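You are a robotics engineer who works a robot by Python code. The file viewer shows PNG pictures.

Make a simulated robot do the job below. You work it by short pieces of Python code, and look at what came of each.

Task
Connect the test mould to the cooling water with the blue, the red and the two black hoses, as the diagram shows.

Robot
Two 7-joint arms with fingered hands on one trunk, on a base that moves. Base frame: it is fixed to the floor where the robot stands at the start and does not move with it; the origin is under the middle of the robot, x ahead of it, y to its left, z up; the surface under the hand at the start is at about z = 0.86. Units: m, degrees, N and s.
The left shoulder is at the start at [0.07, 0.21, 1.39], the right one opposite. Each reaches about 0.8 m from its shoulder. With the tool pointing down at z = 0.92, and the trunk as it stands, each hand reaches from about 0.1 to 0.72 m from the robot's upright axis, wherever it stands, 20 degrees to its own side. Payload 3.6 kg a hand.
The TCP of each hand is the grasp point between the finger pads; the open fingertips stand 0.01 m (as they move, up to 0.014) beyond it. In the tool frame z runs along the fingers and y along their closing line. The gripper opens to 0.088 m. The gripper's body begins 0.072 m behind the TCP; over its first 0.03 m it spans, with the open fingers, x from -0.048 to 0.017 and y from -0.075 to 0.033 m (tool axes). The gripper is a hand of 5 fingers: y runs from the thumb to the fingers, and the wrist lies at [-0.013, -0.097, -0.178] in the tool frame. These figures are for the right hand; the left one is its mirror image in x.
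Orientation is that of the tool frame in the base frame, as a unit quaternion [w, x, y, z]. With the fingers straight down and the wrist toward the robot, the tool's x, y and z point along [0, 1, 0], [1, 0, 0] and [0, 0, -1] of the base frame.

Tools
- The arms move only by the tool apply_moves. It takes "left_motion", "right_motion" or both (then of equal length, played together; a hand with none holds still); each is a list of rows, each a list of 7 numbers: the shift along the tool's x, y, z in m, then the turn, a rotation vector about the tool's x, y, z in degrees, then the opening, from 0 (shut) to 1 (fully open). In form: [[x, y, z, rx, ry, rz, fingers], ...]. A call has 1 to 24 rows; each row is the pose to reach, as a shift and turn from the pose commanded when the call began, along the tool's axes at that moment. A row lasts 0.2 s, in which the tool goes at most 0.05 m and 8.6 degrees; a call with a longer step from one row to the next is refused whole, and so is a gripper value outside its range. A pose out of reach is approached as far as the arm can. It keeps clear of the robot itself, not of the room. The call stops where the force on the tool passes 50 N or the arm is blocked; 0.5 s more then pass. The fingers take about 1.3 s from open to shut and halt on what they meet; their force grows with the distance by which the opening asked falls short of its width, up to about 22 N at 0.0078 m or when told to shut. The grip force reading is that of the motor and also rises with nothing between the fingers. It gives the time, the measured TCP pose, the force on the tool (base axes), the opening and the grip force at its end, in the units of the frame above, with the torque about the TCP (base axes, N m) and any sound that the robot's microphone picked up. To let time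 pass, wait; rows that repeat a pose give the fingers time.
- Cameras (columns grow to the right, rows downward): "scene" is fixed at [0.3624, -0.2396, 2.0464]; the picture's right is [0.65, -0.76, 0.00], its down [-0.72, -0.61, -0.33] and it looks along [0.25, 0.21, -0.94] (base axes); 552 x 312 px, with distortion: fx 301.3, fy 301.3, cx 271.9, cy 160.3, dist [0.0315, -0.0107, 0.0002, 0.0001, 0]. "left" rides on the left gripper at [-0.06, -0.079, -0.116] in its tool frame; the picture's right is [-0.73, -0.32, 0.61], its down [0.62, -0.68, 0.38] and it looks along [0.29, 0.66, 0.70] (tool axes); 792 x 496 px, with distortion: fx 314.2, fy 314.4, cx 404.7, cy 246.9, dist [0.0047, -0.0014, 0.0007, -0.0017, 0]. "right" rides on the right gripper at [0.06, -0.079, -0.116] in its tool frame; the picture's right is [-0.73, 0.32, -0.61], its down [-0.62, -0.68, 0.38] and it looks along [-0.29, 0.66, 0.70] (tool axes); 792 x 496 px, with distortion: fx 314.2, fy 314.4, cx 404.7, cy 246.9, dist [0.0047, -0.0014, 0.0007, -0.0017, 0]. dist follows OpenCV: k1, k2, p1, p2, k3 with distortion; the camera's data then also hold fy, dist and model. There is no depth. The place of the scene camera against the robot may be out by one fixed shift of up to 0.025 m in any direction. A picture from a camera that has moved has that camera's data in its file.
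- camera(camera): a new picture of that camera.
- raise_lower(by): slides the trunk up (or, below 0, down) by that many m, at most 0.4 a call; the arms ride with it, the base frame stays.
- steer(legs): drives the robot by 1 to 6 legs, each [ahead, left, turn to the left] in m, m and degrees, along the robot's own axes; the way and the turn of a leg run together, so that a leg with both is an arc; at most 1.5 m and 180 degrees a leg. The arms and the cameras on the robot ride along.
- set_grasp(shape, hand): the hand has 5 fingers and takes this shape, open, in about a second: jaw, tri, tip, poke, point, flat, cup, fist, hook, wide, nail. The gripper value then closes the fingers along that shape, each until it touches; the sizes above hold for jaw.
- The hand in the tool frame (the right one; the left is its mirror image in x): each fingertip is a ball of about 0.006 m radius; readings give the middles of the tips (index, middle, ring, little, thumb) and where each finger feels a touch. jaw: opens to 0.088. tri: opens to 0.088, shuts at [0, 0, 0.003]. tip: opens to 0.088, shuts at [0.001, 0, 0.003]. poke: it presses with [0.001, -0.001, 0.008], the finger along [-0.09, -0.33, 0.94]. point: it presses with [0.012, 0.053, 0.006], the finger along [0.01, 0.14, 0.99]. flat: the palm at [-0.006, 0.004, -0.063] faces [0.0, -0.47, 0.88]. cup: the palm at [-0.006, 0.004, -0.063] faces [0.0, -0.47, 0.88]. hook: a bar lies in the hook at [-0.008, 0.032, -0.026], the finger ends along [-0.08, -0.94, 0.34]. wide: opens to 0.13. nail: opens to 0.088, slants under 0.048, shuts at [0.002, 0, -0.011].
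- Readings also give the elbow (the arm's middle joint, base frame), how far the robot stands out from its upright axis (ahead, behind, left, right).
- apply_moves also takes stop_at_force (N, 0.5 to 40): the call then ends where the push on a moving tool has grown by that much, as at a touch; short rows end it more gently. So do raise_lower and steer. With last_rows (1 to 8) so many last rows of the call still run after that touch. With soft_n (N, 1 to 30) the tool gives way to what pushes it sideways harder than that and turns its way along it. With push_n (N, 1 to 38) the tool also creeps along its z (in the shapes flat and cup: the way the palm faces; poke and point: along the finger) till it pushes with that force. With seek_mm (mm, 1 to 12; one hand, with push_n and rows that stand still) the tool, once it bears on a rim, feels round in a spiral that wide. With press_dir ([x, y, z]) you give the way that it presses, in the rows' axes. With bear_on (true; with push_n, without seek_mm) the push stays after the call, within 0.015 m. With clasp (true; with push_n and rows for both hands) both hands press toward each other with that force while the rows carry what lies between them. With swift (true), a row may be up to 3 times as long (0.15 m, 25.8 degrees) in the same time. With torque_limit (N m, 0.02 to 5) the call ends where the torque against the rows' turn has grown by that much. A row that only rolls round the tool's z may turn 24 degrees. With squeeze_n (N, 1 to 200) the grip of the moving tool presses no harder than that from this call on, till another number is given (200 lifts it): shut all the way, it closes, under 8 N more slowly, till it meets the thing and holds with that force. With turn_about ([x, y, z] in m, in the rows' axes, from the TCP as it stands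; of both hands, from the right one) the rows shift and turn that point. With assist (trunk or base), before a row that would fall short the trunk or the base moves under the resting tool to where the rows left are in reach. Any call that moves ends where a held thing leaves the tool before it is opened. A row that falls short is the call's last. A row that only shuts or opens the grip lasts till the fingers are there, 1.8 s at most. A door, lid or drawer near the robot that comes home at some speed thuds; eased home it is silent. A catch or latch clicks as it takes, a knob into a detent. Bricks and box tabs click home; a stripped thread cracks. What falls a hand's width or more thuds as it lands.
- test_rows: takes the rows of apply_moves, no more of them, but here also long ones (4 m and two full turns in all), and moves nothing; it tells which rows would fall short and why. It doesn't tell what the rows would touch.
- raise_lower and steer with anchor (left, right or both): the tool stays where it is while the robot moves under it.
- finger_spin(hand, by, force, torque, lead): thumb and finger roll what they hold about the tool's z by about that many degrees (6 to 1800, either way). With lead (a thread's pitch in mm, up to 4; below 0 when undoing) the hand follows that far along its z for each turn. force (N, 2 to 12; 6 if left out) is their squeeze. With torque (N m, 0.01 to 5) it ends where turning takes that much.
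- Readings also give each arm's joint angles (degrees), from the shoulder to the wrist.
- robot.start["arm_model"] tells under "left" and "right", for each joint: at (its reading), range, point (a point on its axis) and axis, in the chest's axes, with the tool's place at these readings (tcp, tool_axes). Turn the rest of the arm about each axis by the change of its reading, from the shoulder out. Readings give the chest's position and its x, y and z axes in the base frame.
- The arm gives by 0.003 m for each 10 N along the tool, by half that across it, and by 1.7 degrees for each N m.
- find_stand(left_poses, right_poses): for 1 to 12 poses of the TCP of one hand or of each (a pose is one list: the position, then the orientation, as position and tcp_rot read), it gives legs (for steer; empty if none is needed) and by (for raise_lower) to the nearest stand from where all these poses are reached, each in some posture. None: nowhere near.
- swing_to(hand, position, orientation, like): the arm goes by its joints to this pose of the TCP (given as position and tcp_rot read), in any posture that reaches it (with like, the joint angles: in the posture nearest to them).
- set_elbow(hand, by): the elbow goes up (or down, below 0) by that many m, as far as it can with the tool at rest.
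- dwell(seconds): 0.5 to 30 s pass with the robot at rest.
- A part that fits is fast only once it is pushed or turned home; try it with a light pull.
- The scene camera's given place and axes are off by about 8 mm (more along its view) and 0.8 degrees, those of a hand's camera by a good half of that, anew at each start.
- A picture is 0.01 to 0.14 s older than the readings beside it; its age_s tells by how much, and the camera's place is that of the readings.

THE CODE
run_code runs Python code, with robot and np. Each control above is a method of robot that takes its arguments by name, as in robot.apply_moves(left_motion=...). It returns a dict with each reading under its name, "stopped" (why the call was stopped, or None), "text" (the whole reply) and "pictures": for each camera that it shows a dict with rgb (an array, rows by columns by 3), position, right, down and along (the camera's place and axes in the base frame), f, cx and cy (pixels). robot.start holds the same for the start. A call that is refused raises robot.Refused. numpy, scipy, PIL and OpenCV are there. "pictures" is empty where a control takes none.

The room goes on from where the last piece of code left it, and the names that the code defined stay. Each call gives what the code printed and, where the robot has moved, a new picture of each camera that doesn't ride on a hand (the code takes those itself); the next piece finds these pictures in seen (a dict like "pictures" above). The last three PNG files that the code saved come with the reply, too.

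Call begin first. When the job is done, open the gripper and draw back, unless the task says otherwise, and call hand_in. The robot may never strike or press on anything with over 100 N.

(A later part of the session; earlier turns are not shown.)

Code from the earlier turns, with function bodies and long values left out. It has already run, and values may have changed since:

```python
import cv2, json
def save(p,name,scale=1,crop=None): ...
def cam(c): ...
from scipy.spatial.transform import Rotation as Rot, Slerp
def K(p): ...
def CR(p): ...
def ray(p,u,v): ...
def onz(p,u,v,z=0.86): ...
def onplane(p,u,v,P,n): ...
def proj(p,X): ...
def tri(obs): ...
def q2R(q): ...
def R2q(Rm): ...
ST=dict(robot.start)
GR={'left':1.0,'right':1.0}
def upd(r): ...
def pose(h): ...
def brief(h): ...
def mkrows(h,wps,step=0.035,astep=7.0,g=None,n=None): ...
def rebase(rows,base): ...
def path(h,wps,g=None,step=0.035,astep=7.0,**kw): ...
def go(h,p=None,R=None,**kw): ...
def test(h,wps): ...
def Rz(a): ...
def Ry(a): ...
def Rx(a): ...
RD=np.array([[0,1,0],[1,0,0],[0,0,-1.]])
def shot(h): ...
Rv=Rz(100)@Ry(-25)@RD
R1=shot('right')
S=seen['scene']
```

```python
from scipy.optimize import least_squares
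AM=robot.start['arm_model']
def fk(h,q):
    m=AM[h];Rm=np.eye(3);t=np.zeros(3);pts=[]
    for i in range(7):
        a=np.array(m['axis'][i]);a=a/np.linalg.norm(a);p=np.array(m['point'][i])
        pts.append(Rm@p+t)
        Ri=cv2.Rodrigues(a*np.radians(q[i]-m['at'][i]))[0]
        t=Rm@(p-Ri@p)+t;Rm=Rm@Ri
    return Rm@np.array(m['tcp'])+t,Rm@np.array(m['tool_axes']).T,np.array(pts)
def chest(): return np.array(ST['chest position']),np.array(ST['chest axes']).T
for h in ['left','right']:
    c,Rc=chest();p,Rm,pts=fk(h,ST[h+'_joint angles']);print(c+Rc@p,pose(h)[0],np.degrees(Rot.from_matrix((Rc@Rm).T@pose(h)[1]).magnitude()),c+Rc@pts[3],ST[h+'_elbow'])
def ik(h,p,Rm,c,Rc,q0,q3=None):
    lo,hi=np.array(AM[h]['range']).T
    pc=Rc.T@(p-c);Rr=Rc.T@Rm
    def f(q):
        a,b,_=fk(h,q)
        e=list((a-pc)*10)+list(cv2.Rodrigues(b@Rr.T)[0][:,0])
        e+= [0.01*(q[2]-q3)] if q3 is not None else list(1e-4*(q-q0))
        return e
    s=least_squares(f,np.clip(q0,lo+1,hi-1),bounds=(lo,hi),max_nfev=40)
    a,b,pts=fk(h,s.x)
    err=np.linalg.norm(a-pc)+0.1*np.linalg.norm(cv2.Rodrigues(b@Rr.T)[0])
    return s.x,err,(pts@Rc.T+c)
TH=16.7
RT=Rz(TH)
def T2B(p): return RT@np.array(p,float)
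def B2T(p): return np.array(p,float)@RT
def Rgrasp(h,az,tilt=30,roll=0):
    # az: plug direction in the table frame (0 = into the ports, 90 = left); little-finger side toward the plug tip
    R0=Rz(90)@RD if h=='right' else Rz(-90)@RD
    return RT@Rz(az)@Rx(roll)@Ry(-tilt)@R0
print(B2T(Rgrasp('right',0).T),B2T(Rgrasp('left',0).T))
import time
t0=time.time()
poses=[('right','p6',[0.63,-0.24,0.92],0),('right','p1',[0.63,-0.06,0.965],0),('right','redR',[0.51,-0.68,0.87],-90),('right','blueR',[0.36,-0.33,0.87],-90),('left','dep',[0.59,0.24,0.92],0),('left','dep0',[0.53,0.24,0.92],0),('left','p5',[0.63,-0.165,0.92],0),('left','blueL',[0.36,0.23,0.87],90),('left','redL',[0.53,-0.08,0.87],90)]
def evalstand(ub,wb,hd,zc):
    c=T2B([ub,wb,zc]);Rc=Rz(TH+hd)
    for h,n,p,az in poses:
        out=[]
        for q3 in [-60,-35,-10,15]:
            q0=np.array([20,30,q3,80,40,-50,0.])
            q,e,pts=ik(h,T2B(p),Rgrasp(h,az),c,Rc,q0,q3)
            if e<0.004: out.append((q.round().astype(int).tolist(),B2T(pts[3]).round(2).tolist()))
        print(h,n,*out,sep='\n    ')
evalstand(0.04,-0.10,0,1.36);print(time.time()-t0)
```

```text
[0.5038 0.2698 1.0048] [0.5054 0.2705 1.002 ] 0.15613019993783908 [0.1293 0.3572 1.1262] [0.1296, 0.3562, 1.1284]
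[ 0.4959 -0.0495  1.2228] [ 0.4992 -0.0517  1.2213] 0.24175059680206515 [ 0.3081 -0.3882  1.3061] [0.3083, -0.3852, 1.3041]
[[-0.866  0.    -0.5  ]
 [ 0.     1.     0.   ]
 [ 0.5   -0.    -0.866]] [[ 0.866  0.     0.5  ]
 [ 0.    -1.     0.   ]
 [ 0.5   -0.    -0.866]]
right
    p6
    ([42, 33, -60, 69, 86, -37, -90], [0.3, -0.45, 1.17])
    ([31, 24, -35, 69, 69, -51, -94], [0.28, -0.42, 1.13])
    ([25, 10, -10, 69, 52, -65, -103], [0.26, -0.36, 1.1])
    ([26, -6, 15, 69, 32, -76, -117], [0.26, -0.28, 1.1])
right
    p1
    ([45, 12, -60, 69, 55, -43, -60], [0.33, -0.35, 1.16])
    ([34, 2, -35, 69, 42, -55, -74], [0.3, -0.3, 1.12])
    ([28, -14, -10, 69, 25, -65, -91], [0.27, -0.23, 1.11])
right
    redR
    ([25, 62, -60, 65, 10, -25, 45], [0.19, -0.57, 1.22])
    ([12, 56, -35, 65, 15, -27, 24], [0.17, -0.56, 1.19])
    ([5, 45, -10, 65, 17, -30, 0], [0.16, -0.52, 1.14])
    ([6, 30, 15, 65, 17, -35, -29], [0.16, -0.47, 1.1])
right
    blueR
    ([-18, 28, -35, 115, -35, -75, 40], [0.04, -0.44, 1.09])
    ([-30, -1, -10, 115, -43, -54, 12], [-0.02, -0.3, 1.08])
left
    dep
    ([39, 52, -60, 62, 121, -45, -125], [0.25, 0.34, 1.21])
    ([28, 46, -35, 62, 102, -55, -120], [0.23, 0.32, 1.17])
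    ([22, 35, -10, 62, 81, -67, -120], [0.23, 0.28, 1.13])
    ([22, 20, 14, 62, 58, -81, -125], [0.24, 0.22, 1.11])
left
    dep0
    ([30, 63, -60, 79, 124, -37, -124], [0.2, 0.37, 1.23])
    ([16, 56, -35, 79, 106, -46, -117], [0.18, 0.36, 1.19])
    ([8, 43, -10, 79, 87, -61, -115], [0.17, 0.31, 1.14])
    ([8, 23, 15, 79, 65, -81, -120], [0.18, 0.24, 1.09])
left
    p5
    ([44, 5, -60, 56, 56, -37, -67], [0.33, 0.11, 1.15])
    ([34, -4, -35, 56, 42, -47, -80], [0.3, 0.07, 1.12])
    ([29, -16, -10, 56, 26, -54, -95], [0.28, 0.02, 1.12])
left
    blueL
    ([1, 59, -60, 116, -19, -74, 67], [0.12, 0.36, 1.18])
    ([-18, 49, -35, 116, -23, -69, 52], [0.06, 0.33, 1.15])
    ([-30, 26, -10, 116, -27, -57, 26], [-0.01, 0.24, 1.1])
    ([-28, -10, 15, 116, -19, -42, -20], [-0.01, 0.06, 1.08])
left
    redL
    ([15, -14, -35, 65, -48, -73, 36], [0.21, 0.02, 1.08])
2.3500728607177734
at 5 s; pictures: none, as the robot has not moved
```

```python
poses=[('right','p6',[0.63,-0.24,0.92],0),('right','p1',[0.63,-0.06,0.965],0),('right','redR',[0.51,-0.45,0.87],-90),('right','blueR',[0.36,-0.33,0.87],-90),('left','dep',[0.59,0.24,0.92],0),('left','dep0',[0.53,0.24,0.92],0),('left','p5',[0.63,-0.165,0.92],0),('left','blueL',[0.36,0.23,0.87],90),('left','redL',[0.53,-0.08,0.87],90),('left','blk2L',[0.49,0.19,0.87],90)]
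evalstand(0.02,-0.17,0,1.39)
```

```text
right
    p6
    ([44, 18, -60, 53, 83, -35, -93], [0.3, -0.45, 1.18])
    ([35, 11, -35, 53, 64, -46, -98], [0.28, -0.42, 1.16])
    ([31, 0, -10, 53, 46, -56, -107], [0.27, -0.37, 1.14])
    ([31, -12, 15, 53, 27, -64, -119], [0.27, -0.32, 1.15])
right
    p1
    ([50, -5, -60, 41, 60, -35, -71], [0.33, -0.33, 1.21])
    ([43, -12, -35, 41, 42, -43, -81], [0.31, -0.3, 1.19])
    ([39, -20, -10, 41, 24, -48, -93], [0.29, -0.27, 1.19])
right
    redR
    ([23, 35, -60, 83, -10, -66, 52], [0.2, -0.54, 1.15])
    ([10, 25, -35, 83, -20, -62, 35], [0.16, -0.49, 1.11])
    ([2, 7, -10, 83, -30, -53, 13], [0.13, -0.41, 1.09])
    ([3, -14, 15, 83, -37, -41, -12], [0.13, -0.32, 1.09])
right
    blueR
    ([-15, 11, -35, 102, -45, -71, 37], [0.03, -0.42, 1.09])
    ([-26, -16, -10, 102, -58, -47, 15], [-0.01, -0.29, 1.11])
left
    dep
    ([51, 34, -60, 11, 130, -65, -153], [0.3, 0.19, 1.23])
    ([49, 32, -35, 11, 105, -68, -152], [0.3, 0.19, 1.23])
    ([48, 30, -10, 11, 81, -70, -152], [0.3, 0.19, 1.23])
    ([48, 28, 15, 11, 56, -72, -153], [0.3, 0.19, 1.23])
left
    dep0
    ([35, 55, -60, 52, 134, -51, -142], [0.21, 0.28, 1.24])
    ([25, 49, -35, 52, 113, -58, -137], [0.2, 0.26, 1.21])
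    ([20, 40, -10, 52, 91, -68, -134], [0.2, 0.23, 1.18])
    ([21, 28, 15, 52, 67, -80, -137], [0.21, 0.19, 1.15])
left
    p5
    ([45, 9, -60, 48, 75, -34, -86], [0.31, 0.07, 1.18])
    ([37, 2, -35, 48, 56, -44, -94], [0.29, 0.04, 1.16])
    ([33, -8, -10, 48, 38, -52, -104], [0.28, -0.01, 1.15])
    ([33, -18, 15, 48, 21, -58, -116], [0.27, -0.05, 1.16])
left
    blueL
    ([3, 63, -60, 103, -18, -60, 72], [0.11, 0.3, 1.23])
    ([-15, 55, -35, 103, -20, -56, 58], [0.06, 0.28, 1.2])
    ([-26, 36, -10, 103, -20, -48, 32], [0.0, 0.22, 1.15])
    ([-24, 6, 15, 103, -12, -40, -11], [-0.01, 0.08, 1.1])
left
    redL
    ([28, 5, -60, 64, -21, -75, 51], [0.24, 0.04, 1.12])
    ([17, -5, -35, 64, -41, -67, 37], [0.2, -0.0, 1.11])
    ([11, -19, -10, 64, -61, -55, 25], [0.17, -0.07, 1.11])
left
    blk2L
    ([21, 47, -60, 86, -7, -58, 55], [0.18, 0.25, 1.18])
    ([7, 37, -35, 86, -12, -56, 38], [0.14, 0.21, 1.14])
    ([-1, 20, -10, 86, -18, -50, 14], [0.11, 0.14, 1.1])
    ([0, -2, 15, 86, -22, -42, -15], [0.11, 0.04, 1.08])
at 5 s; pictures: none, as the robot has not moved
```

```python
r=upd(robot.steer(legs=[[0,-0.08,0]]));print(r['stopped'],r['robot x, y, heading'],r['left_elbow']);brief('left');brief('right')
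p,_=pose('left')
go('left',p+[0.0,0.0,0.10]);brief('left');print(ST['left_elbow'])
```

```text
None [0.0005, -0.082, 0.2] [0.1273, 0.2786, 1.124]
left p [0.506, 0.1912, 1.0009] F [0.3, 0.9, -0.3] T [0.01, -0.02, 0.03] w 0.0874 gf 0.1 j [6.5, 29.8, -10.6, 107.2, 20.2, -70.5, 18.6] stop None
right p [0.4974, -0.1264, 1.2198] F [0.2, -0.4, -0.7] T [0.0, 0.0, 0.04] w 0.0876 gf 0.1 j [67.8, 40.2, -65.7, 89.2, 126.3, -65.2, -64.2] stop None
left p [0.5063, 0.1904, 1.1006] F [-0.6, 0.9, -0.5] T [0.05, 0.0, 0.04] w 0.0874 gf 0.0 j [17.9, 45.5, -18.8, 117.9, 32.6, -80.9, 32.8] stop None
[0.1634, 0.3432, 1.1898]
at 9 s; pictures: scene
```

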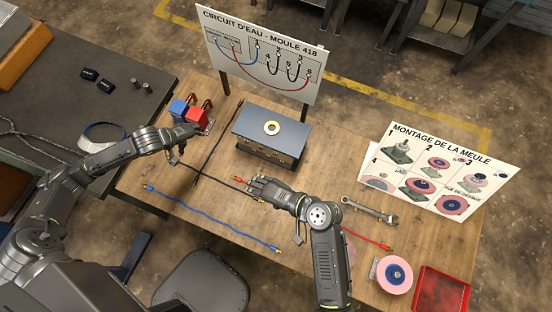

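```python
r=upd(robot.steer(legs=[[0.0,-0.053,0],[0.07,0,0],[0,0,16.5]]));print(r['stopped'],r['robot x, y, heading'],B2T(r['left_elbow']),r['stands out']);brief('left');brief('right')
VIEWS={'left':[],'right':[]}
L=shot('left');R=shot('right');save(L,'l.png',1.5);save(R,'r.png',1.5)
```

```text
None [0.0704, -0.1315, 16.7] [0.1924 0.2759 1.1863] [0.592, 0.267, 0.501, 0.464]
left p [0.4741, 0.2735, 1.1012] F [-0.6, 0.0, -0.6] T [0.0, -0.01, 0.03] w 0.0874 gf 0.1 j [17.9, 45.5, -18.7, 117.9, 32.6, -80.9, 32.8] stop None
right p [0.5604, -0.0336, 1.2196] F [0.1, -0.5, -0.7] T [0.0, -0.02, -0.02] w 0.0876 gf 0.1 j [67.8, 40.2, -65.7, 89.2, 126.4, -65.2, -64.2] stop None
at 13 s; pictures: scene, l.png, r.png
```

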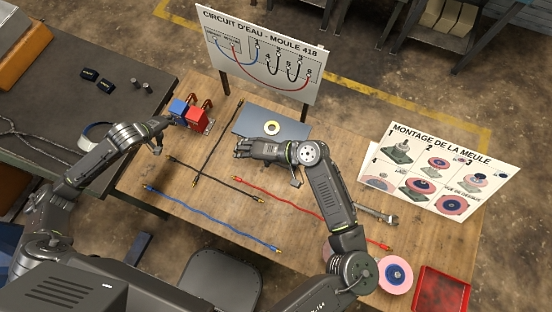

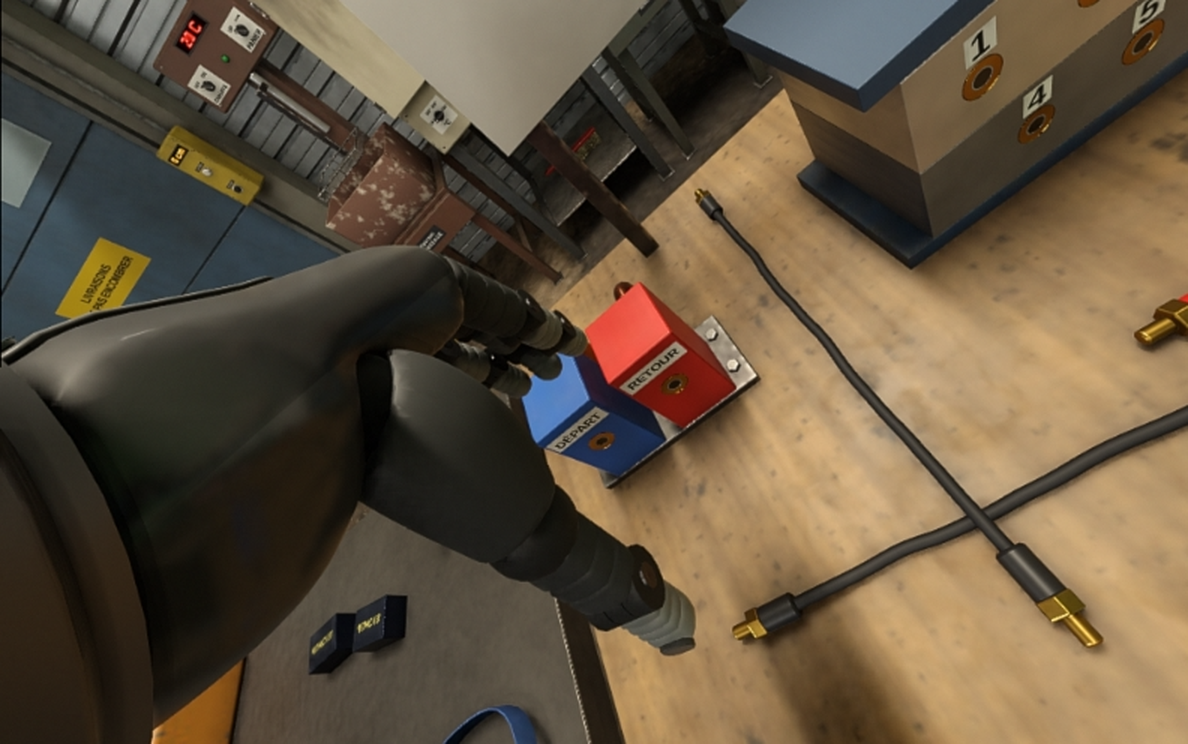

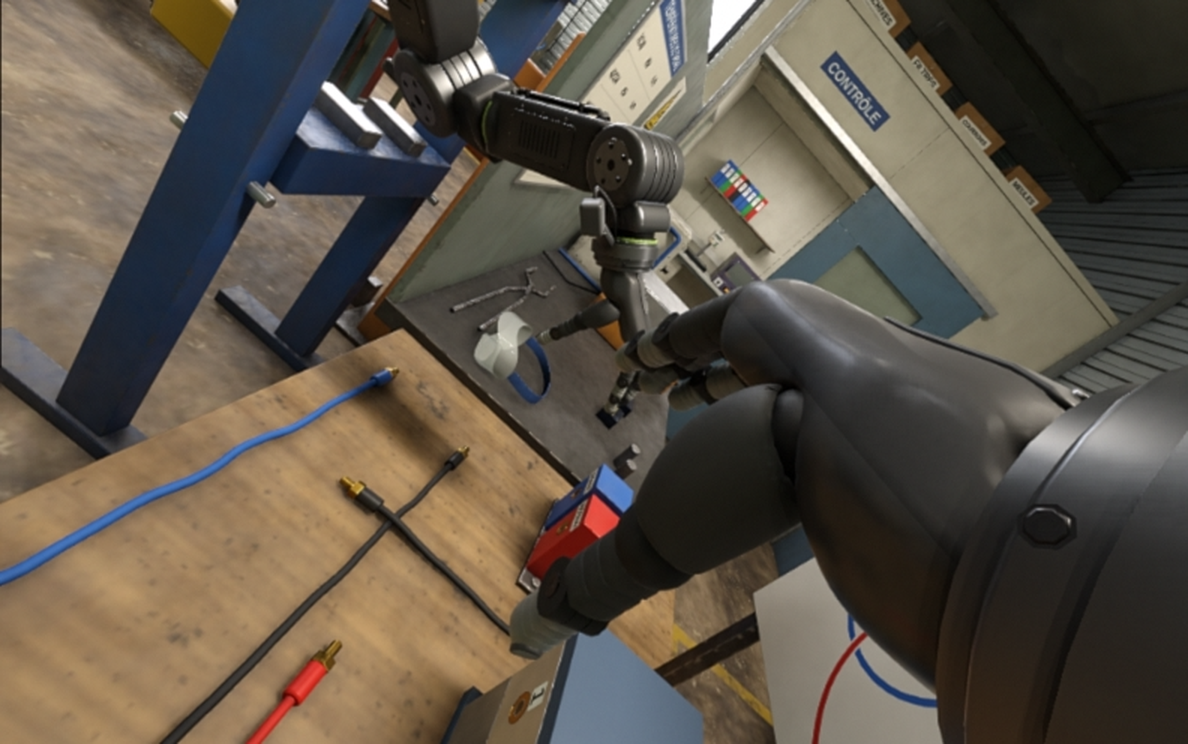

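```python
def Rstd(yaw=0,pitch=0,roll=0): return RT@Rz(yaw)@Ry(-pitch)@Rx(roll)@RD
def gt(h,p=None,R=None,**kw):
    r=go(h,None if p is None else T2B(p),R,**kw);info(h);return r
def info(h):
    print(h,'T',B2T(pose(h)[0]),'elb',B2T(ST[h+'_elbow']).round(2),'F',B2T(ST[h+'_force']).round(1),'w',ST[h+'_grip_width'],'gf',ST[h+'_grip_force'],'j',np.round(ST[h+'_joint angles']).astype(int).tolist())
def tile(ps,name,cols=2,scale=1):
    ims=[p['rgb'] if isinstance(p,dict) else p for p in ps]
    while len(ims)%cols: ims.append(np.zeros_like(ims[0]))
    save(np.vstack([np.hstack(ims[i:i+cols]) for i in range(0,len(ims),cols)]),name,scale)
gt('right',[0.50,-0.40,1.12],Rstd(50,15))
ps=[]
for p,Rm in [([0.52,0.08,1.05],Rstd(-15,20)),([0.52,-0.03,1.01],Rstd(-35,20)),([0.50,-0.02,1.0],Rstd(5,25)),([0.52,0.10,0.99],Rstd(10,25))]:
    r=gt('left',p,Rm)
    if r['stopped'] or B2T(ST['left_elbow'])[1]>0.29: break
    ps.append(shot('left'))
tile(ps,'l.png')
```

```text
right T [ 0.5003 -0.4001  1.1182] elb [ 0.17 -0.65  1.35] F [-0.9 -1.1  0.3] w 0.0876 gf 0.1 j [52, 80, -71, 114, 104, -27, -34]
left T [0.5195 0.0782 1.0503] elb [0.12 0.28 1.17] F [ 0.7 -0.3 -0.3] w 0.0874 gf 0.1 j [-1, 46, -20, 120, 19, -44, 28]
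left T [ 0.5182 -0.0299  1.0111] elb [0.17 0.25 1.16] F [-0.6  0.3 -0.3] w 0.0874 gf 0.1 j [12, 41, -38, 111, 29, -36, 12]
left T [ 0.5017 -0.0198  0.9986] elb [0.08 0.11 1.08] F [-0.7  0.  -0.3] w 0.0874 gf 0.0 j [-10, 10, -24, 115, -31, -50, 41]
off by 0.004
left T [0.5217 0.1034 0.9912] elb [0.08 0.17 1.1 ] F [0.2 0.6 0. ] w 0.0874 gf 0.0 j [-10, 22, -12, 112, -18, -45, 43]
at 22 s; pictures: scene, l.png
```

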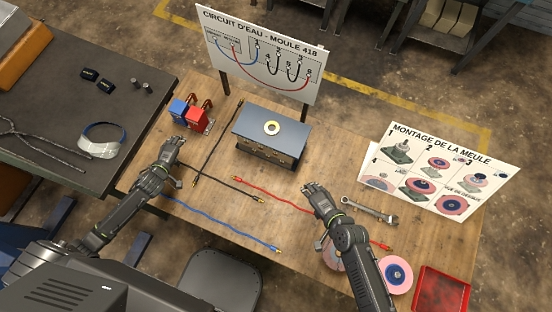

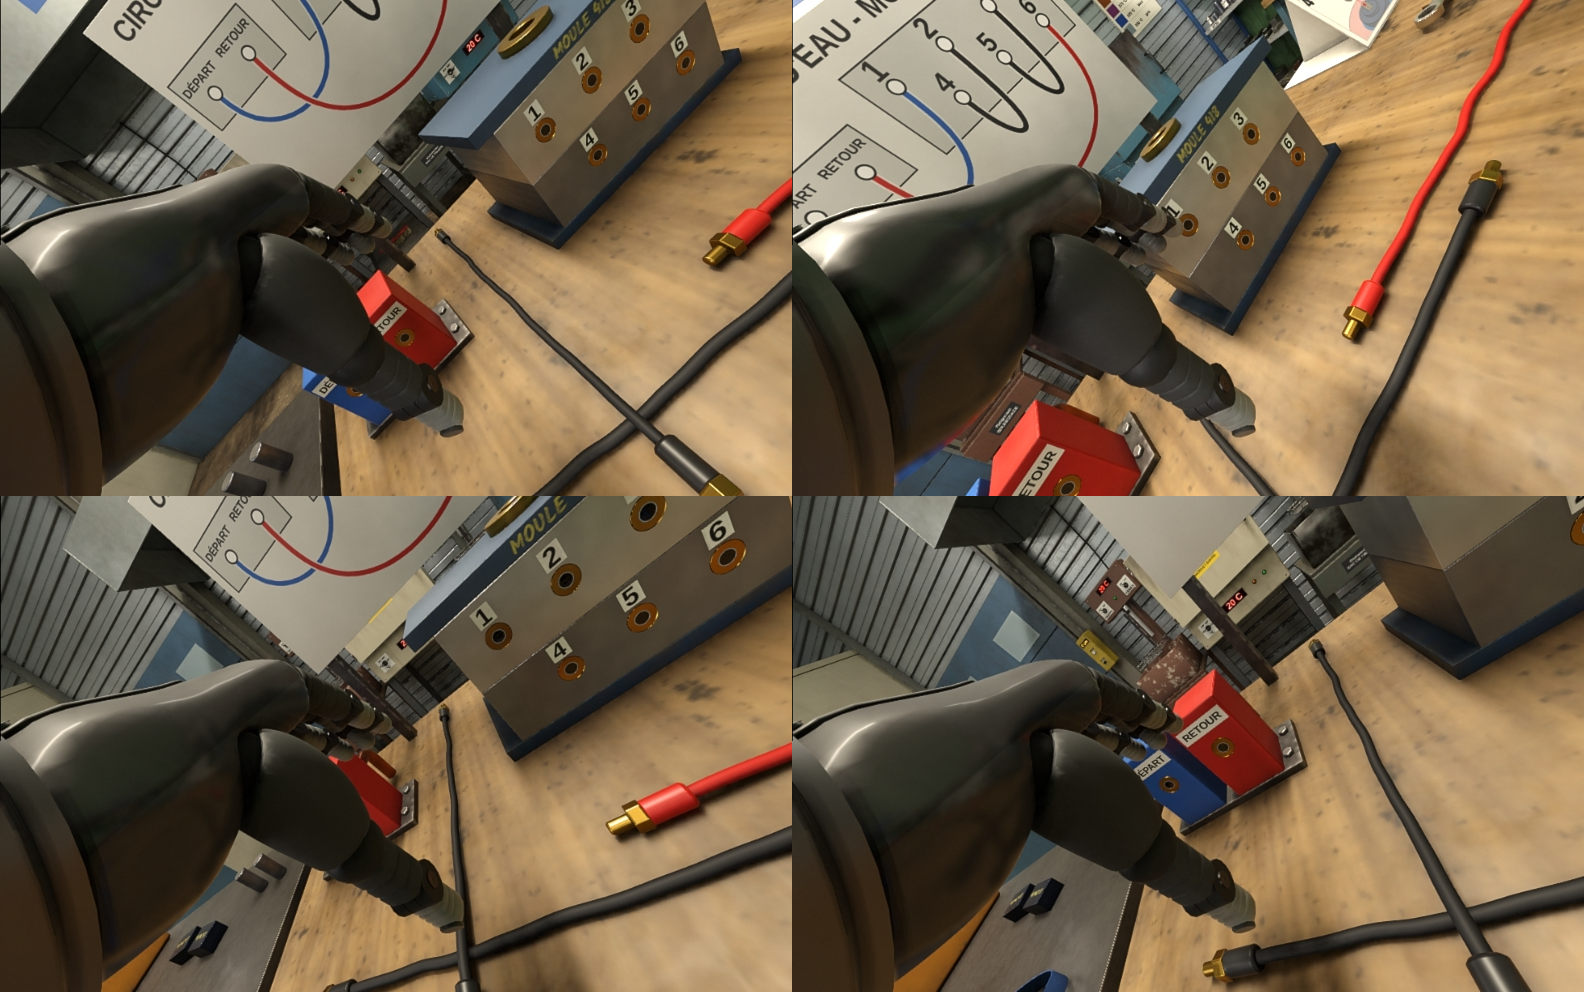

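```python
ps=[]
for p,Rm in [([0.50,0.12,1.0],Rstd(-20,10)),([0.52,0.13,0.99],Rgrasp('left',30)),([0.54,0.13,0.99],Rgrasp('left',0)),([0.56,-0.03,0.99],Rgrasp('left',0)),([0.56,-0.13,0.97],Rgrasp('left',0)),([0.54,0.05,1.06],Rgrasp('left',20))]:
    r=gt('left',p,Rm)
    if r['stopped'] or B2T(ST['left_elbow'])[1]>0.29: break
    ps.append(shot('left'))
tile(ps,'l.png')
```

```text
left T [0.4994 0.1186 0.999 ] elb [0.13 0.31 1.21] F [ 0.2  0.  -0.5] w 0.0874 gf 0.0 j [1, 56, -26, 112, 34, -39, 21]
Traceback (most recent call last):
  File "code14", line 7, in <module>
    tile(ps,'l.png')
    ~~~~^^^^^^^^^^^^
  File "code13", line 10, in tile
    save(np.vstack([np.hstack(ims[i:i+cols]) for i in range(0,len(ims),cols)]),name,scale)
         ~~~~~~~~~^^^^^^^^^^^^^^^^^^^^^^^^^^^^^^^^^^^^^^^^^^^^^^^^^^^^^^^^^^^^
ValueError: need at least one array to concatenate
at 23 s; pictures: scene
```

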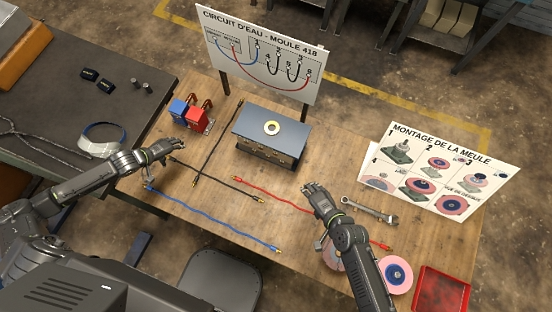

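```python
R=VIEWS['right'][0]
for nm,(u,v),z in [('upright foot r',(125,432),0.08),('upright foot l',(57,400),0.08),('upright foot m',(100,440),0.08),('foot end',(148,437),0.08)]: print(nm,B2T(onz(R,u/1.5,v/1.5,z)))
print('pin',B2T(tri([(R,268/1.5,201/1.5),(R1,143/2,200/2)])[0]),tri([(R,268/1.5,201/1.5),(R1,143/2,200/2)])[1])
def segd(a,b,c,d):
    s=np.linspace(0,1,30)[:,None];A=a+(b-a)*s;B=c+(d-c)*s
    return np.min(np.linalg.norm(A[:,None]-B[None],axis=2))
def clearance(q=None):
    c,Rc=chest();p,Rm,pts=fk('left',ST['left_joint angles'] if q is None else q)
    P=B2T(pts@Rc.T+c)[:,:2];tp=B2T(c+Rc@p)[:2]
    a,b=np.array([0.264,0.36]),np.array([0.27,0.75])
    return min(segd(P[1],P[3],a,b),segd(P[3],P[5],a,b),segd(P[5],tp,a,b))
print(clearance())
```

```text
upright foot r [-0.0471  0.4494  0.08  ]
upright foot l [-0.1736  0.4142  0.08  ]
upright foot m [-0.0522  0.4045  0.08  ]
foot end [-0.0143  0.4722  0.08  ]
pin [-0.0197  0.4385  0.7919] [0.001 0.001]
0.10988350813797472
at 23 s; pictures: none, as the robot has not moved
```

```python
def clearance(q=None):
    c,Rc=chest();p,Rm,pts=fk('left',ST['left_joint angles'] if q is None else q)
    P=B2T(pts@Rc.T+c)[:,:2];tp=B2T(c+Rc@p)[:2];out=[]
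    for a,b in [([0.264,0.36],[0.27,0.75]),([-0.2,0.40],[-0.02,0.42])]:
        a,b=np.array(a),np.array(b)
        out+= [segd(P[1],P[3],a,b),segd(P[3],P[5],a,b),segd(P[5],tp,a,b)]
    return min(out)
def path(h,wps,g=None,step=0.035,astep=7.0,**kw):
    rows=mkrows(h,wps,step,astep,g)
    if g is not None: GR[h]=g
    while rows:
        n=24
        if h=='left' and not kw:
            cl=clearance()
            if cl<0.105:
                r=upd(robot.set_elbow(hand='left',by=-0.03));cl=clearance();print('elbow lowered; clearance',round(cl,3))
                if cl<0.088: r['stopped']='guard';print('GUARD');return r
            n=int(np.clip((cl-0.075)/0.022,1,24))
        c=rows[:n];r=upd(robot.apply_moves(**{h+'_motion':c},**kw))
        if r['stopped']: print('STOPPED',r['stopped']);break
        rows=rebase(rows[n:],c[-1])
    pe=wps[-1][0]
    if pe is not None:
        e=np.linalg.norm(pose(h)[0]-pe)
        if e>0.004: print('off by',round(e,4))
    return r
ps=[shot('left')]
for p,Rm in [([0.54,0.10,0.99],Rgrasp('left',30)),([0.56,0.10,0.99],Rgrasp('left',0)),([0.56,-0.03,0.99],Rgrasp('left',0)),([0.56,-0.13,0.97],Rgrasp('left',0)),([0.54,0.05,1.06],Rgrasp('left',20))]:
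    r=gt('left',p,Rm);print(clearance())
    if r['stopped']: break
    ps.append(shot('left'))
tile(ps,'l.png')
```

```text
elbow lowered; clearance 0.121
left T [0.5399 0.0996 0.99  ] elb [0.17 0.3  1.2 ] F [-0.5 -0.2  0.4] w 0.0874 gf 0.0 j [15, 52, -38, 105, 40, -39, -30]
0.10410707564497994
elbow lowered; clearance 0.129
elbow lowered; clearance 0.117
left T [0.5603 0.1008 0.9905] elb [0.19 0.26 1.18] F [ 0.1  0.2 -0.2] w 0.0874 gf 0.1 j [18, 43, -26, 89, 81, -55, -94]
0.1099044380116479
left T [ 0.5602 -0.031   0.9875] elb [0.22 0.21 1.14] F [0.7 0.3 0. ] w 0.0874 gf 0.1 j [22, 30, -35, 94, 58, -54, -75]
0.16186461557348636
left T [ 0.5595 -0.1317  0.9713] elb [0.24 0.14 1.13] F [ 0.4 -0.1 -0.1] w 0.0874 gf 0.0 j [25, 18, -42, 89, 45, -52, -66]
0.22419475673408218
left T [0.5416 0.051  1.0593] elb [0.18 0.25 1.16] F [0.2 0.7 0. ] w 0.0874 gf 0.1 j [13, 40, -22, 113, 48, -59, -49]
0.13479807030621954
at 41 s; pictures: scene, l.png
```

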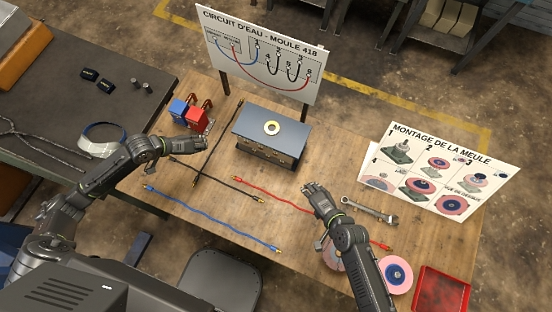

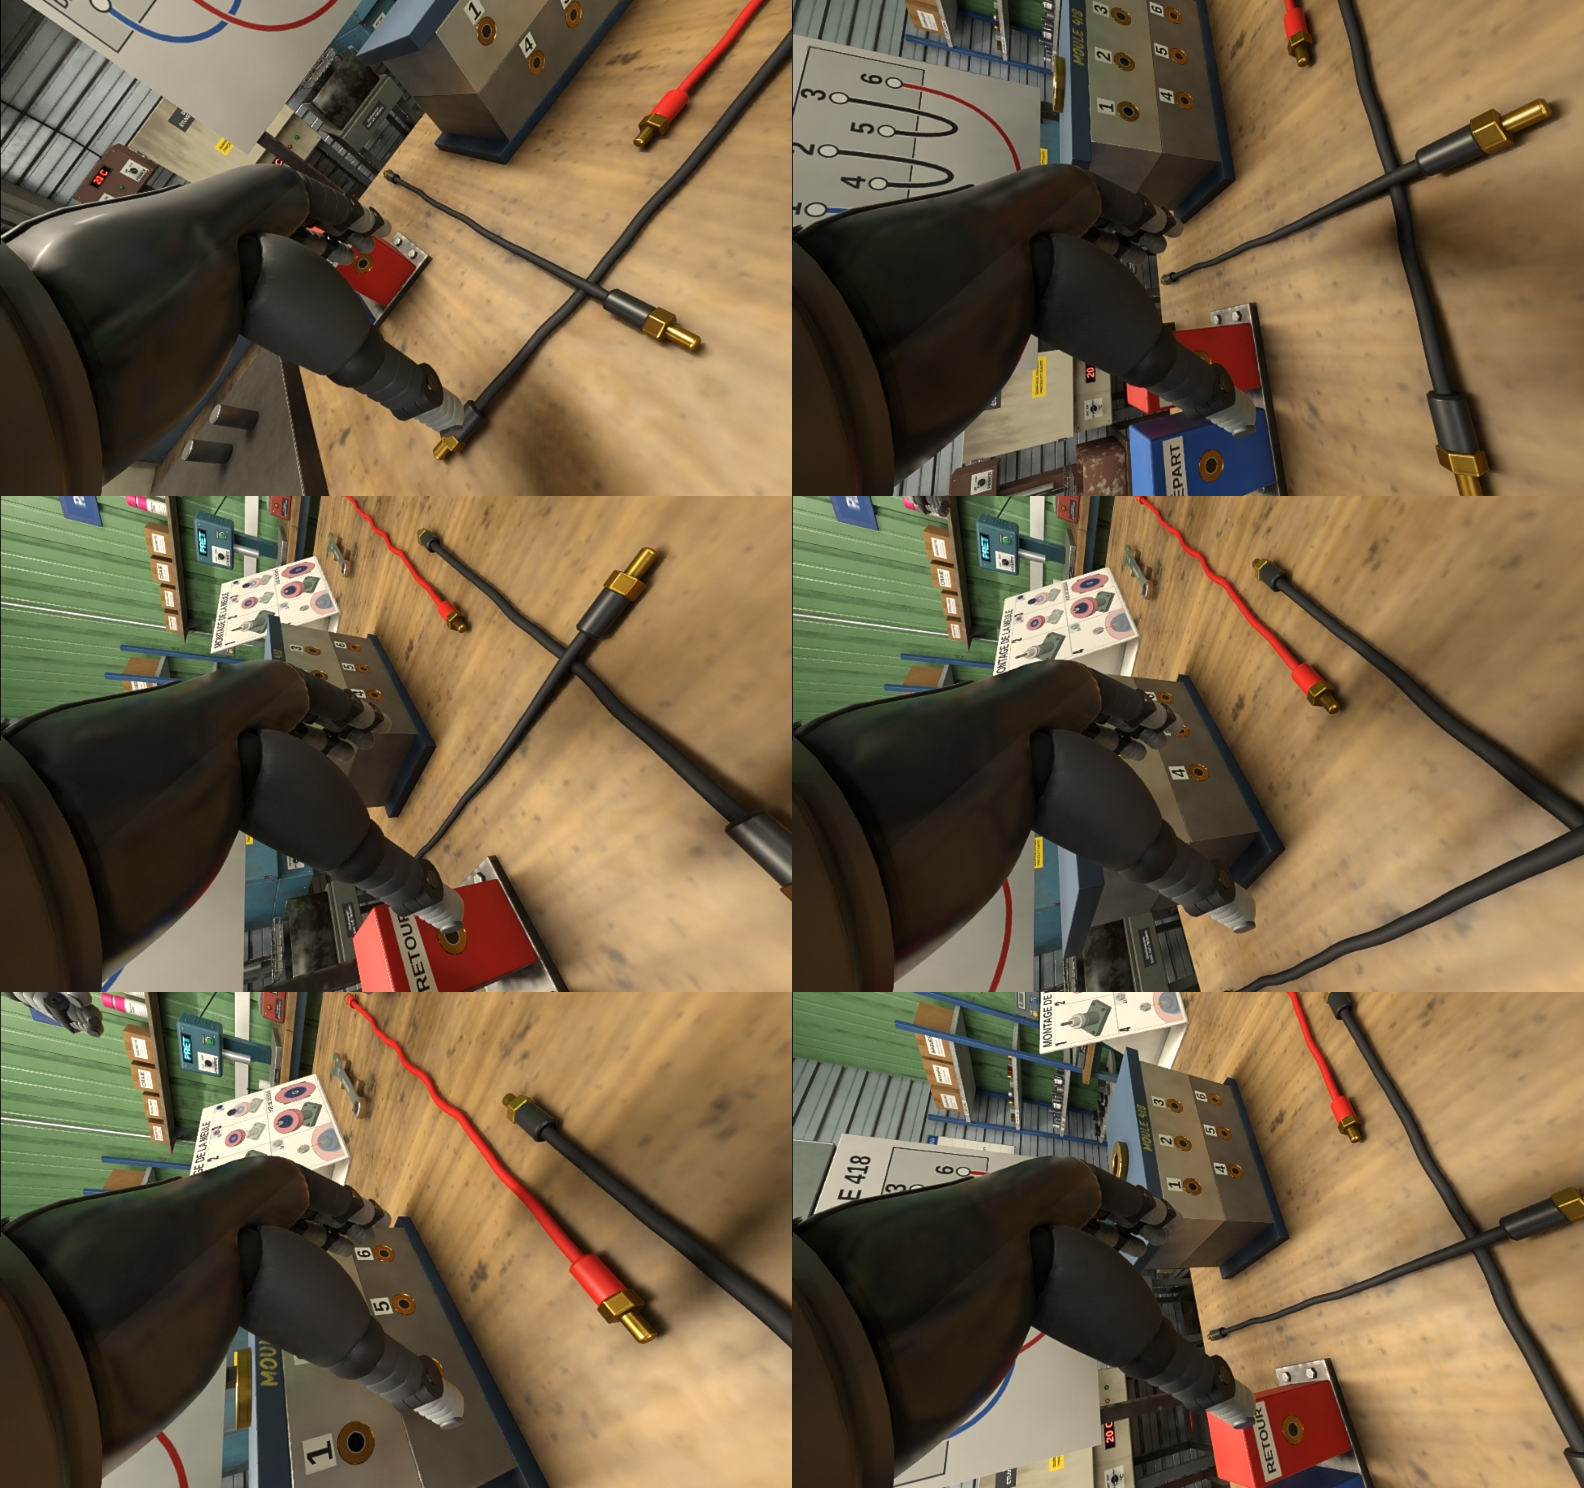

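```python
gt('left',[0.52,0.10,1.08],Rstd(0,20))
ps=[]
for p,Rm in [([0.53,-0.36,1.05],Rstd(15,20)),([0.53,-0.27,1.01],Rstd(35,20)),([0.52,-0.27,1.0],Rstd(-5,25)),([0.55,-0.33,0.99],Rgrasp('right',-30)),([0.56,-0.18,0.97],Rgrasp('right',0)),([0.55,-0.05,0.98],Rgrasp('right',-20)),([0.54,-0.20,1.06],Rgrasp('right',-30,15)),([0.50,-0.35,1.02],Rgrasp('right',-10,30))]:
    r=gt('right',p,Rm)
    if r['stopped']: break
    ps.append(shot('right'))
tile(ps,'r.png')
```

```text
left T [0.5192 0.1011 1.0801] elb [0.1  0.14 1.09] F [ 0.1  0.5 -0.2] w 0.0874 gf 0.0 j [-5, 13, 3, 126, 10, -64, 6]
right T [ 0.5308 -0.3574  1.051 ] elb [ 0.19 -0.62  1.25] F [ 1.  -0.3 -0.4] w 0.0876 gf 0.1 j [27, 63, -58, 119, 5, -41, 64]
right T [ 0.529  -0.2722  1.0092] elb [ 0.23 -0.59  1.22] F [ 0.4 -0.2 -0.2] w 0.0876 gf 0.1 j [35, 53, -69, 109, 14, -28, 46]
right T [ 0.5212 -0.2711  1.0007] elb [ 0.18 -0.51  1.13] F [-0.7 -0.3 -0.7] w 0.0876 gf 0.0 j [14, 33, -53, 112, -28, -67, 73]
right T [ 0.55   -0.328   0.9893] elb [ 0.26 -0.59  1.25] F [-0.5  0.   0.1] w 0.0876 gf 0.0 j [48, 53, -81, 105, 22, -36, 8]
right T [ 0.5594 -0.1819  0.9697] elb [ 0.35 -0.5   1.27] F [ 0.3  0.5 -0.1] w 0.0876 gf 0.1 j [66, 33, -104, 90, 48, -19, -20]
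right T [ 0.5516 -0.0489  0.9791] elb [ 0.34 -0.38  1.2 ] F [-0.5  0.5  0.6] w 0.0876 gf 0.0 j [50, 10, -85, 82, 16, -48, 9]
right T [ 0.5382 -0.1998  1.0604] elb [ 0.32 -0.53  1.25] F [0.7 0.1 1.2] w 0.0876 gf 0.0 j [56, 38, -76, 108, 43, -55, 8]
right T [ 0.5021 -0.3516  1.0201] elb [ 0.22 -0.63  1.3 ] F [ 0.4 -0.1 -0.2] w 0.0876 gf 0.0 j [53, 67, -86, 113, 53, -22, -31]
at 60 s; pictures: scene, r.png
```

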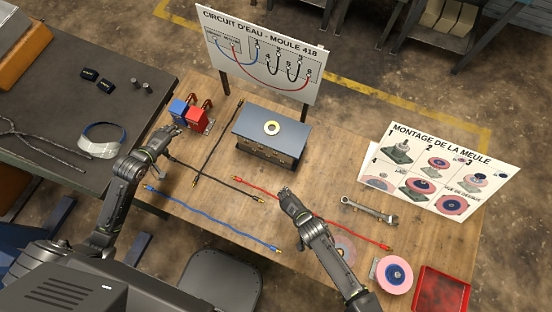

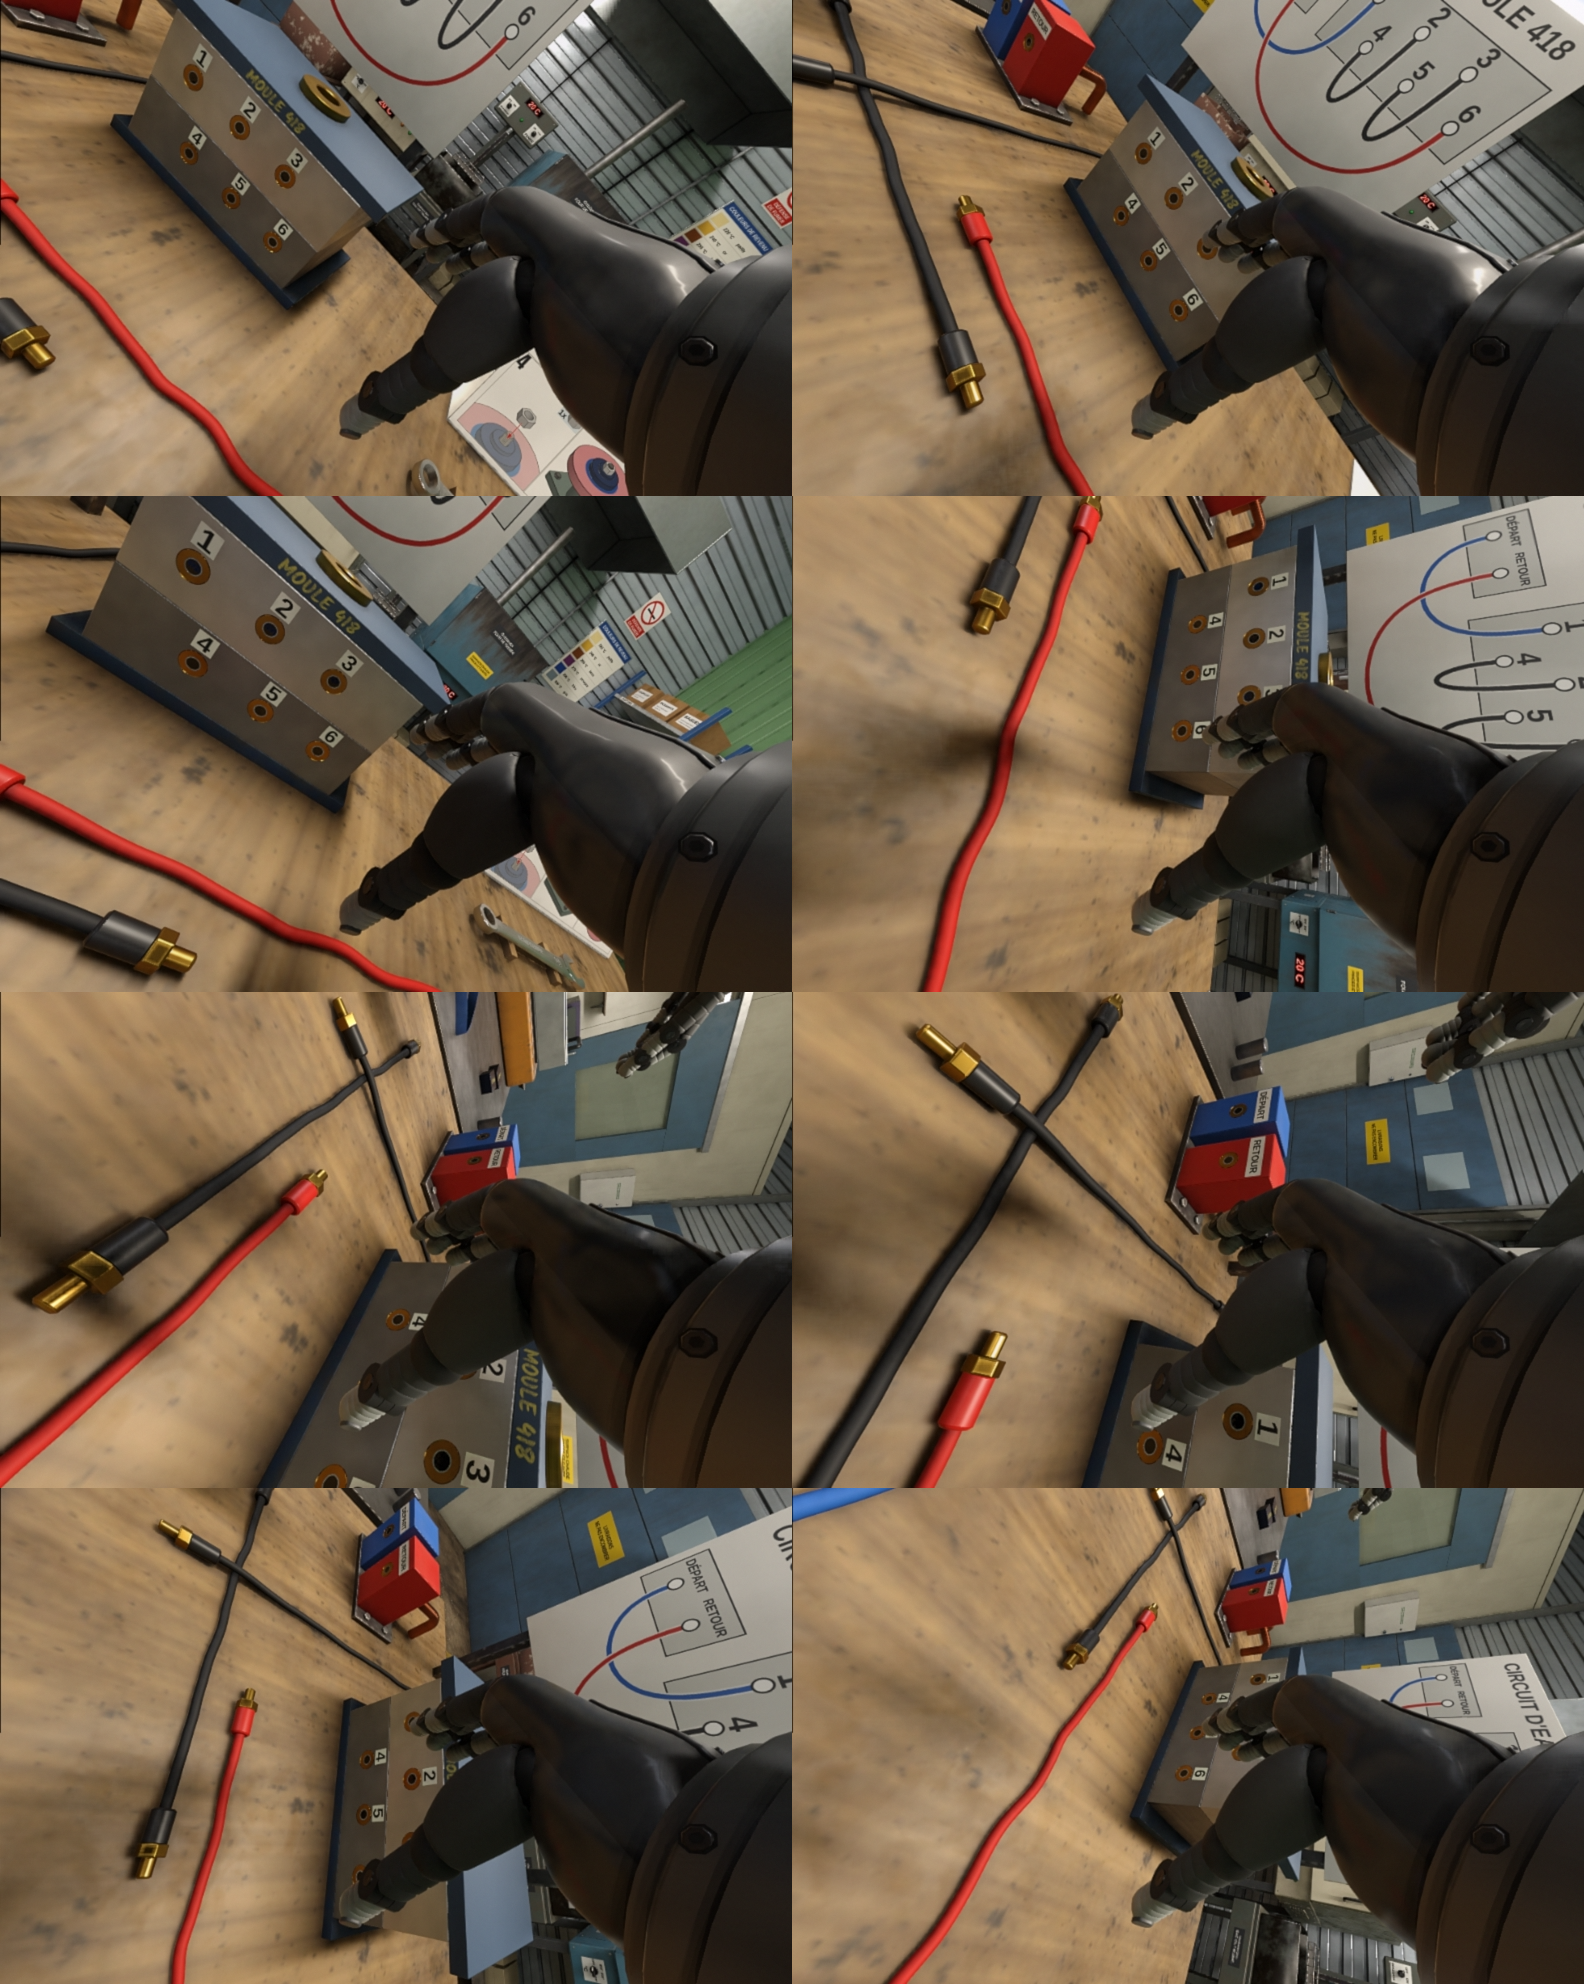

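```python
VL,VR=VIEWS['left'],VIEWS['right'];print(len(VL),len(VR))
man={'1':[(VL[1],545,129),(VL[3],498,140),(VR[1],193,78),(VR[3],193,71)],
'2':[(VL[1],591,80),(VL[3],566,84),(VR[1],239,128),(VR[3],270,133)],
'3':[(VL[1],639,28),(VL[3],647,15),(VR[1],285,176),(VR[3],334,185)],
'4':[(VL[1],597,154),(VL[3],571,171),(VR[1],189,154),(VR[3],193,167)],
'5':[(VL[1],640,109),(VL[3],642,121),(VR[1],231,197),(VR[3],261,214)],
'6':[(VL[1],684,62),(VL[3],727,60),(VR[1],272,242),(VR[3],317,255)],
'R':[(VL[1],404,337),(VL[4],431,251),(VL[10],501,437),(VR[2],237,42)],
'D':[(VL[0],400,294),(VL[4],377,289),(VL[6],418,465),(VR[6],446,118)]}
P0={}
for k,o in man.items():
    X,e=tri(o);P0[k]=X;print(k,B2T(X),e)
save(VL[9],'l.png',10,(325,420,385,480))
save(VR[5],'r.png',10,(410,440,470,496))
```

```text
11 9
1 [ 0.6601 -0.1034  0.9782] [0.0053 0.0045 0.0051 0.0043]
2 [ 0.6584 -0.1636  0.9785] [0.0052 0.0038 0.0051 0.0038]
3 [ 0.6561 -0.2233  0.9799] [0.005  0.0038 0.0044 0.0045]
4 [ 0.6593 -0.1341  0.9147] [0.0048 0.0035 0.0048 0.0034]
5 [ 0.657  -0.1935  0.9161] [0.0045 0.0025 0.0037 0.0034]
6 [ 0.6548 -0.2527  0.9168] [0.0055 0.0029 0.0041 0.0045]
R [0.6635 0.1392 0.9322] [0.0042 0.0039 0.0028 0.0052]
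D [0.6678 0.2169 0.9312] [0.0005 0.0046 0.0028 0.0039]
at 60 s; pictures: l.png, r.png
```

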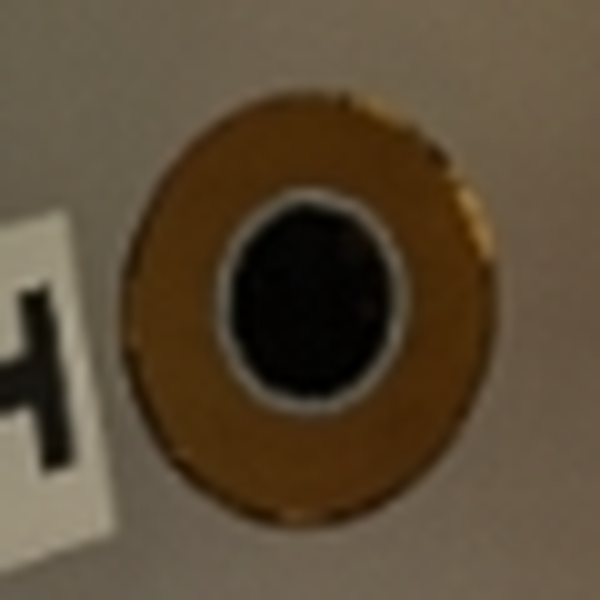

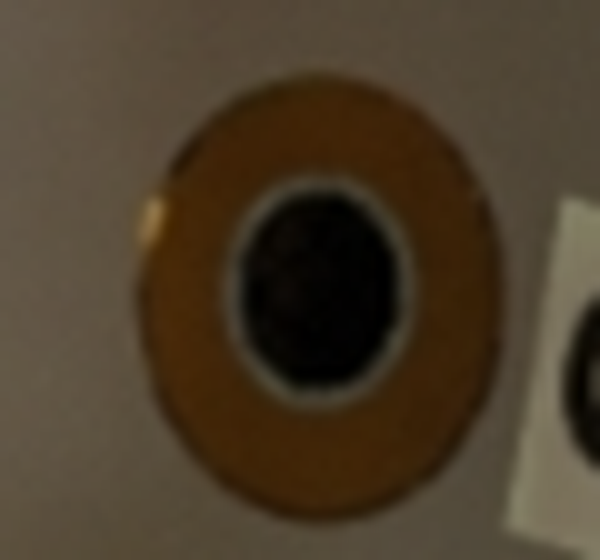

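```python
CAL={'left':np.zeros(6),'right':np.zeros(6)}
for p in VL: p['hand']='left'
for p in VR: p['hand']='right'
def cor(p,c=None):
    if 'raw' in p: p=p['raw']
    c=CAL[p['hand']] if c is None else c
    U,_,Vt=np.linalg.svd(CR(p));M=U@Vt
    q=dict(p);q['raw']=p;q['position']=p['position']+M@c[:3]
    M2=M@cv2.Rodrigues(c[3:6])[0];q['right'],q['down'],q['along']=M2.T
    return q
def rectify(p,X,e1,e2,half=0.02,res=0.0002):
    n=int(round(half/res));g=np.arange(-n,n+1)*res
    A,B=np.meshgrid(g,g);pts=X+A.reshape(-1,1)*e1+B.reshape(-1,1)*e2
    Y=(pts-p['position'])@CR(p);x=Y[:,0]/Y[:,2];y=Y[:,1]/Y[:,2];k1,k2,p1,p2,k3=p['dist'];r2=x*x+y*y;f=1+k1*r2+k2*r2*r2
    uu=p['f']*(x*f+2*p1*x*y+p2*(r2+2*x*x))+p['cx'];vv=p['fy']*(y*f+p1*(r2+2*y*y)+2*p2*x*y)+p['cy']
    return cv2.remap(p['rgb'],uu.reshape(A.shape).astype(np.float32),vv.reshape(A.shape).astype(np.float32),cv2.INTER_CUBIC),n
eW,eZ,eU=T2B([0,-1,0]),np.array([0,0,-1.]),T2B([1,0,0])
g=np.arange(-38,39)*0.2;rr=np.hypot(*np.meshgrid(g,g));TM=cv2.GaussianBlur((rr>4.6).astype(np.float32),(0,0),3)
def findport(p,X,search=0.012):
    uv=proj(p,X)[0]
    if (X-p['position'])@p['along']<0.03 or not(8<uv[0]<784 and 8<uv[1]<488): return None
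    im,n=rectify(p,X,eW,eZ,search+0.008)
    f=im[...,0].astype(np.float32)
    m=cv2.matchTemplate(f,TM,cv2.TM_CCOEFF_NORMED)
    _,s,_,(i,j)=cv2.minMaxLoc(m);i+=38;j+=38
    Xn=X+eW*(i-n)*0.0002+eZ*(j-n)*0.0002
    d=X-p['position'];cosv=d@eU/np.linalg.norm(d)
    im2,_=rectify(p,Xn,eW,eZ,0.012,0.0004)
    return proj(p,Xn)[0],s,cosv,im2
OBS=[];ims=[]
for vi,p in enumerate(VL+VR):
    row=[]
    for k,X in P0.items():
        o=findport(cor(p),X);im=np.zeros((61,61,3),np.uint8)
        if o is not None:
            im=o[3].copy()
            ring=im[15:46,15:46].reshape(-1,3).astype(float).mean(0)
            ok=o[1]>0.72 and o[2]>0.42 and ring[0]>1.8*ring[2]
            if ok: OBS.append((p,k,o[0]));im[:4]=(0,255,0)
        row.append(im)
    ims.append(np.vstack(row))
save(np.hstack(ims),'l.png',1.4);print(len(OBS))
keys=list(P0)
def resid(x):
    cal={'left':x[:6],'right':x[6:12]};P=x[12:].reshape(-1,3);e=[];cache={}
    for p,k,uv in OBS:
        if id(p) not in cache: cache[id(p)]=cor(p,cal[p['hand']])
        e+=list(proj(cache[id(p)],P[keys.index(k)])[0]-uv)
    return np.array(e+list(x[:12]/np.array([.005]*3+[.009]*3+[.005]*3+[.009]*3)*0.5))
x0=np.r_[np.zeros(12),np.array([P0[k] for k in keys]).ravel()]
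s=least_squares(resid,x0,loss='soft_l1',f_scale=0.7,x_scale=0.001)
e=resid(s.x)[:-12].reshape(-1,2);print('rms',np.sqrt((e**2).mean()),np.median(np.abs(e)),np.abs(e).max())
CAL={'left':s.x[:6],'right':s.x[6:12]};print(CAL)
PORT={k:s.x[12:].reshape(-1,3)[i] for i,k in enumerate(keys)}
for k in keys: print(k,B2T(PORT[k]))
```

```text
95
rms 0.6539353135303192 0.3491398343281844 2.043315441629943
{'left': array([ 0.0019,  0.0028,  0.0025, -0.003 ,  0.0059,  0.0067]), 'right': array([-0.0007, -0.0019, -0.0063,  0.0013,  0.0088, -0.0002])}
1 [ 0.6569 -0.1009  0.9777]
2 [ 0.6556 -0.1611  0.9776]
3 [ 0.6547 -0.2212  0.9775]
4 [ 0.656  -0.1311  0.9136]
5 [ 0.6551 -0.1911  0.9135]
6 [ 0.6543 -0.2514  0.9133]
R [0.6592 0.1394 0.9328]
D [0.6602 0.2137 0.9335]
at 60 s; pictures: l.png
```

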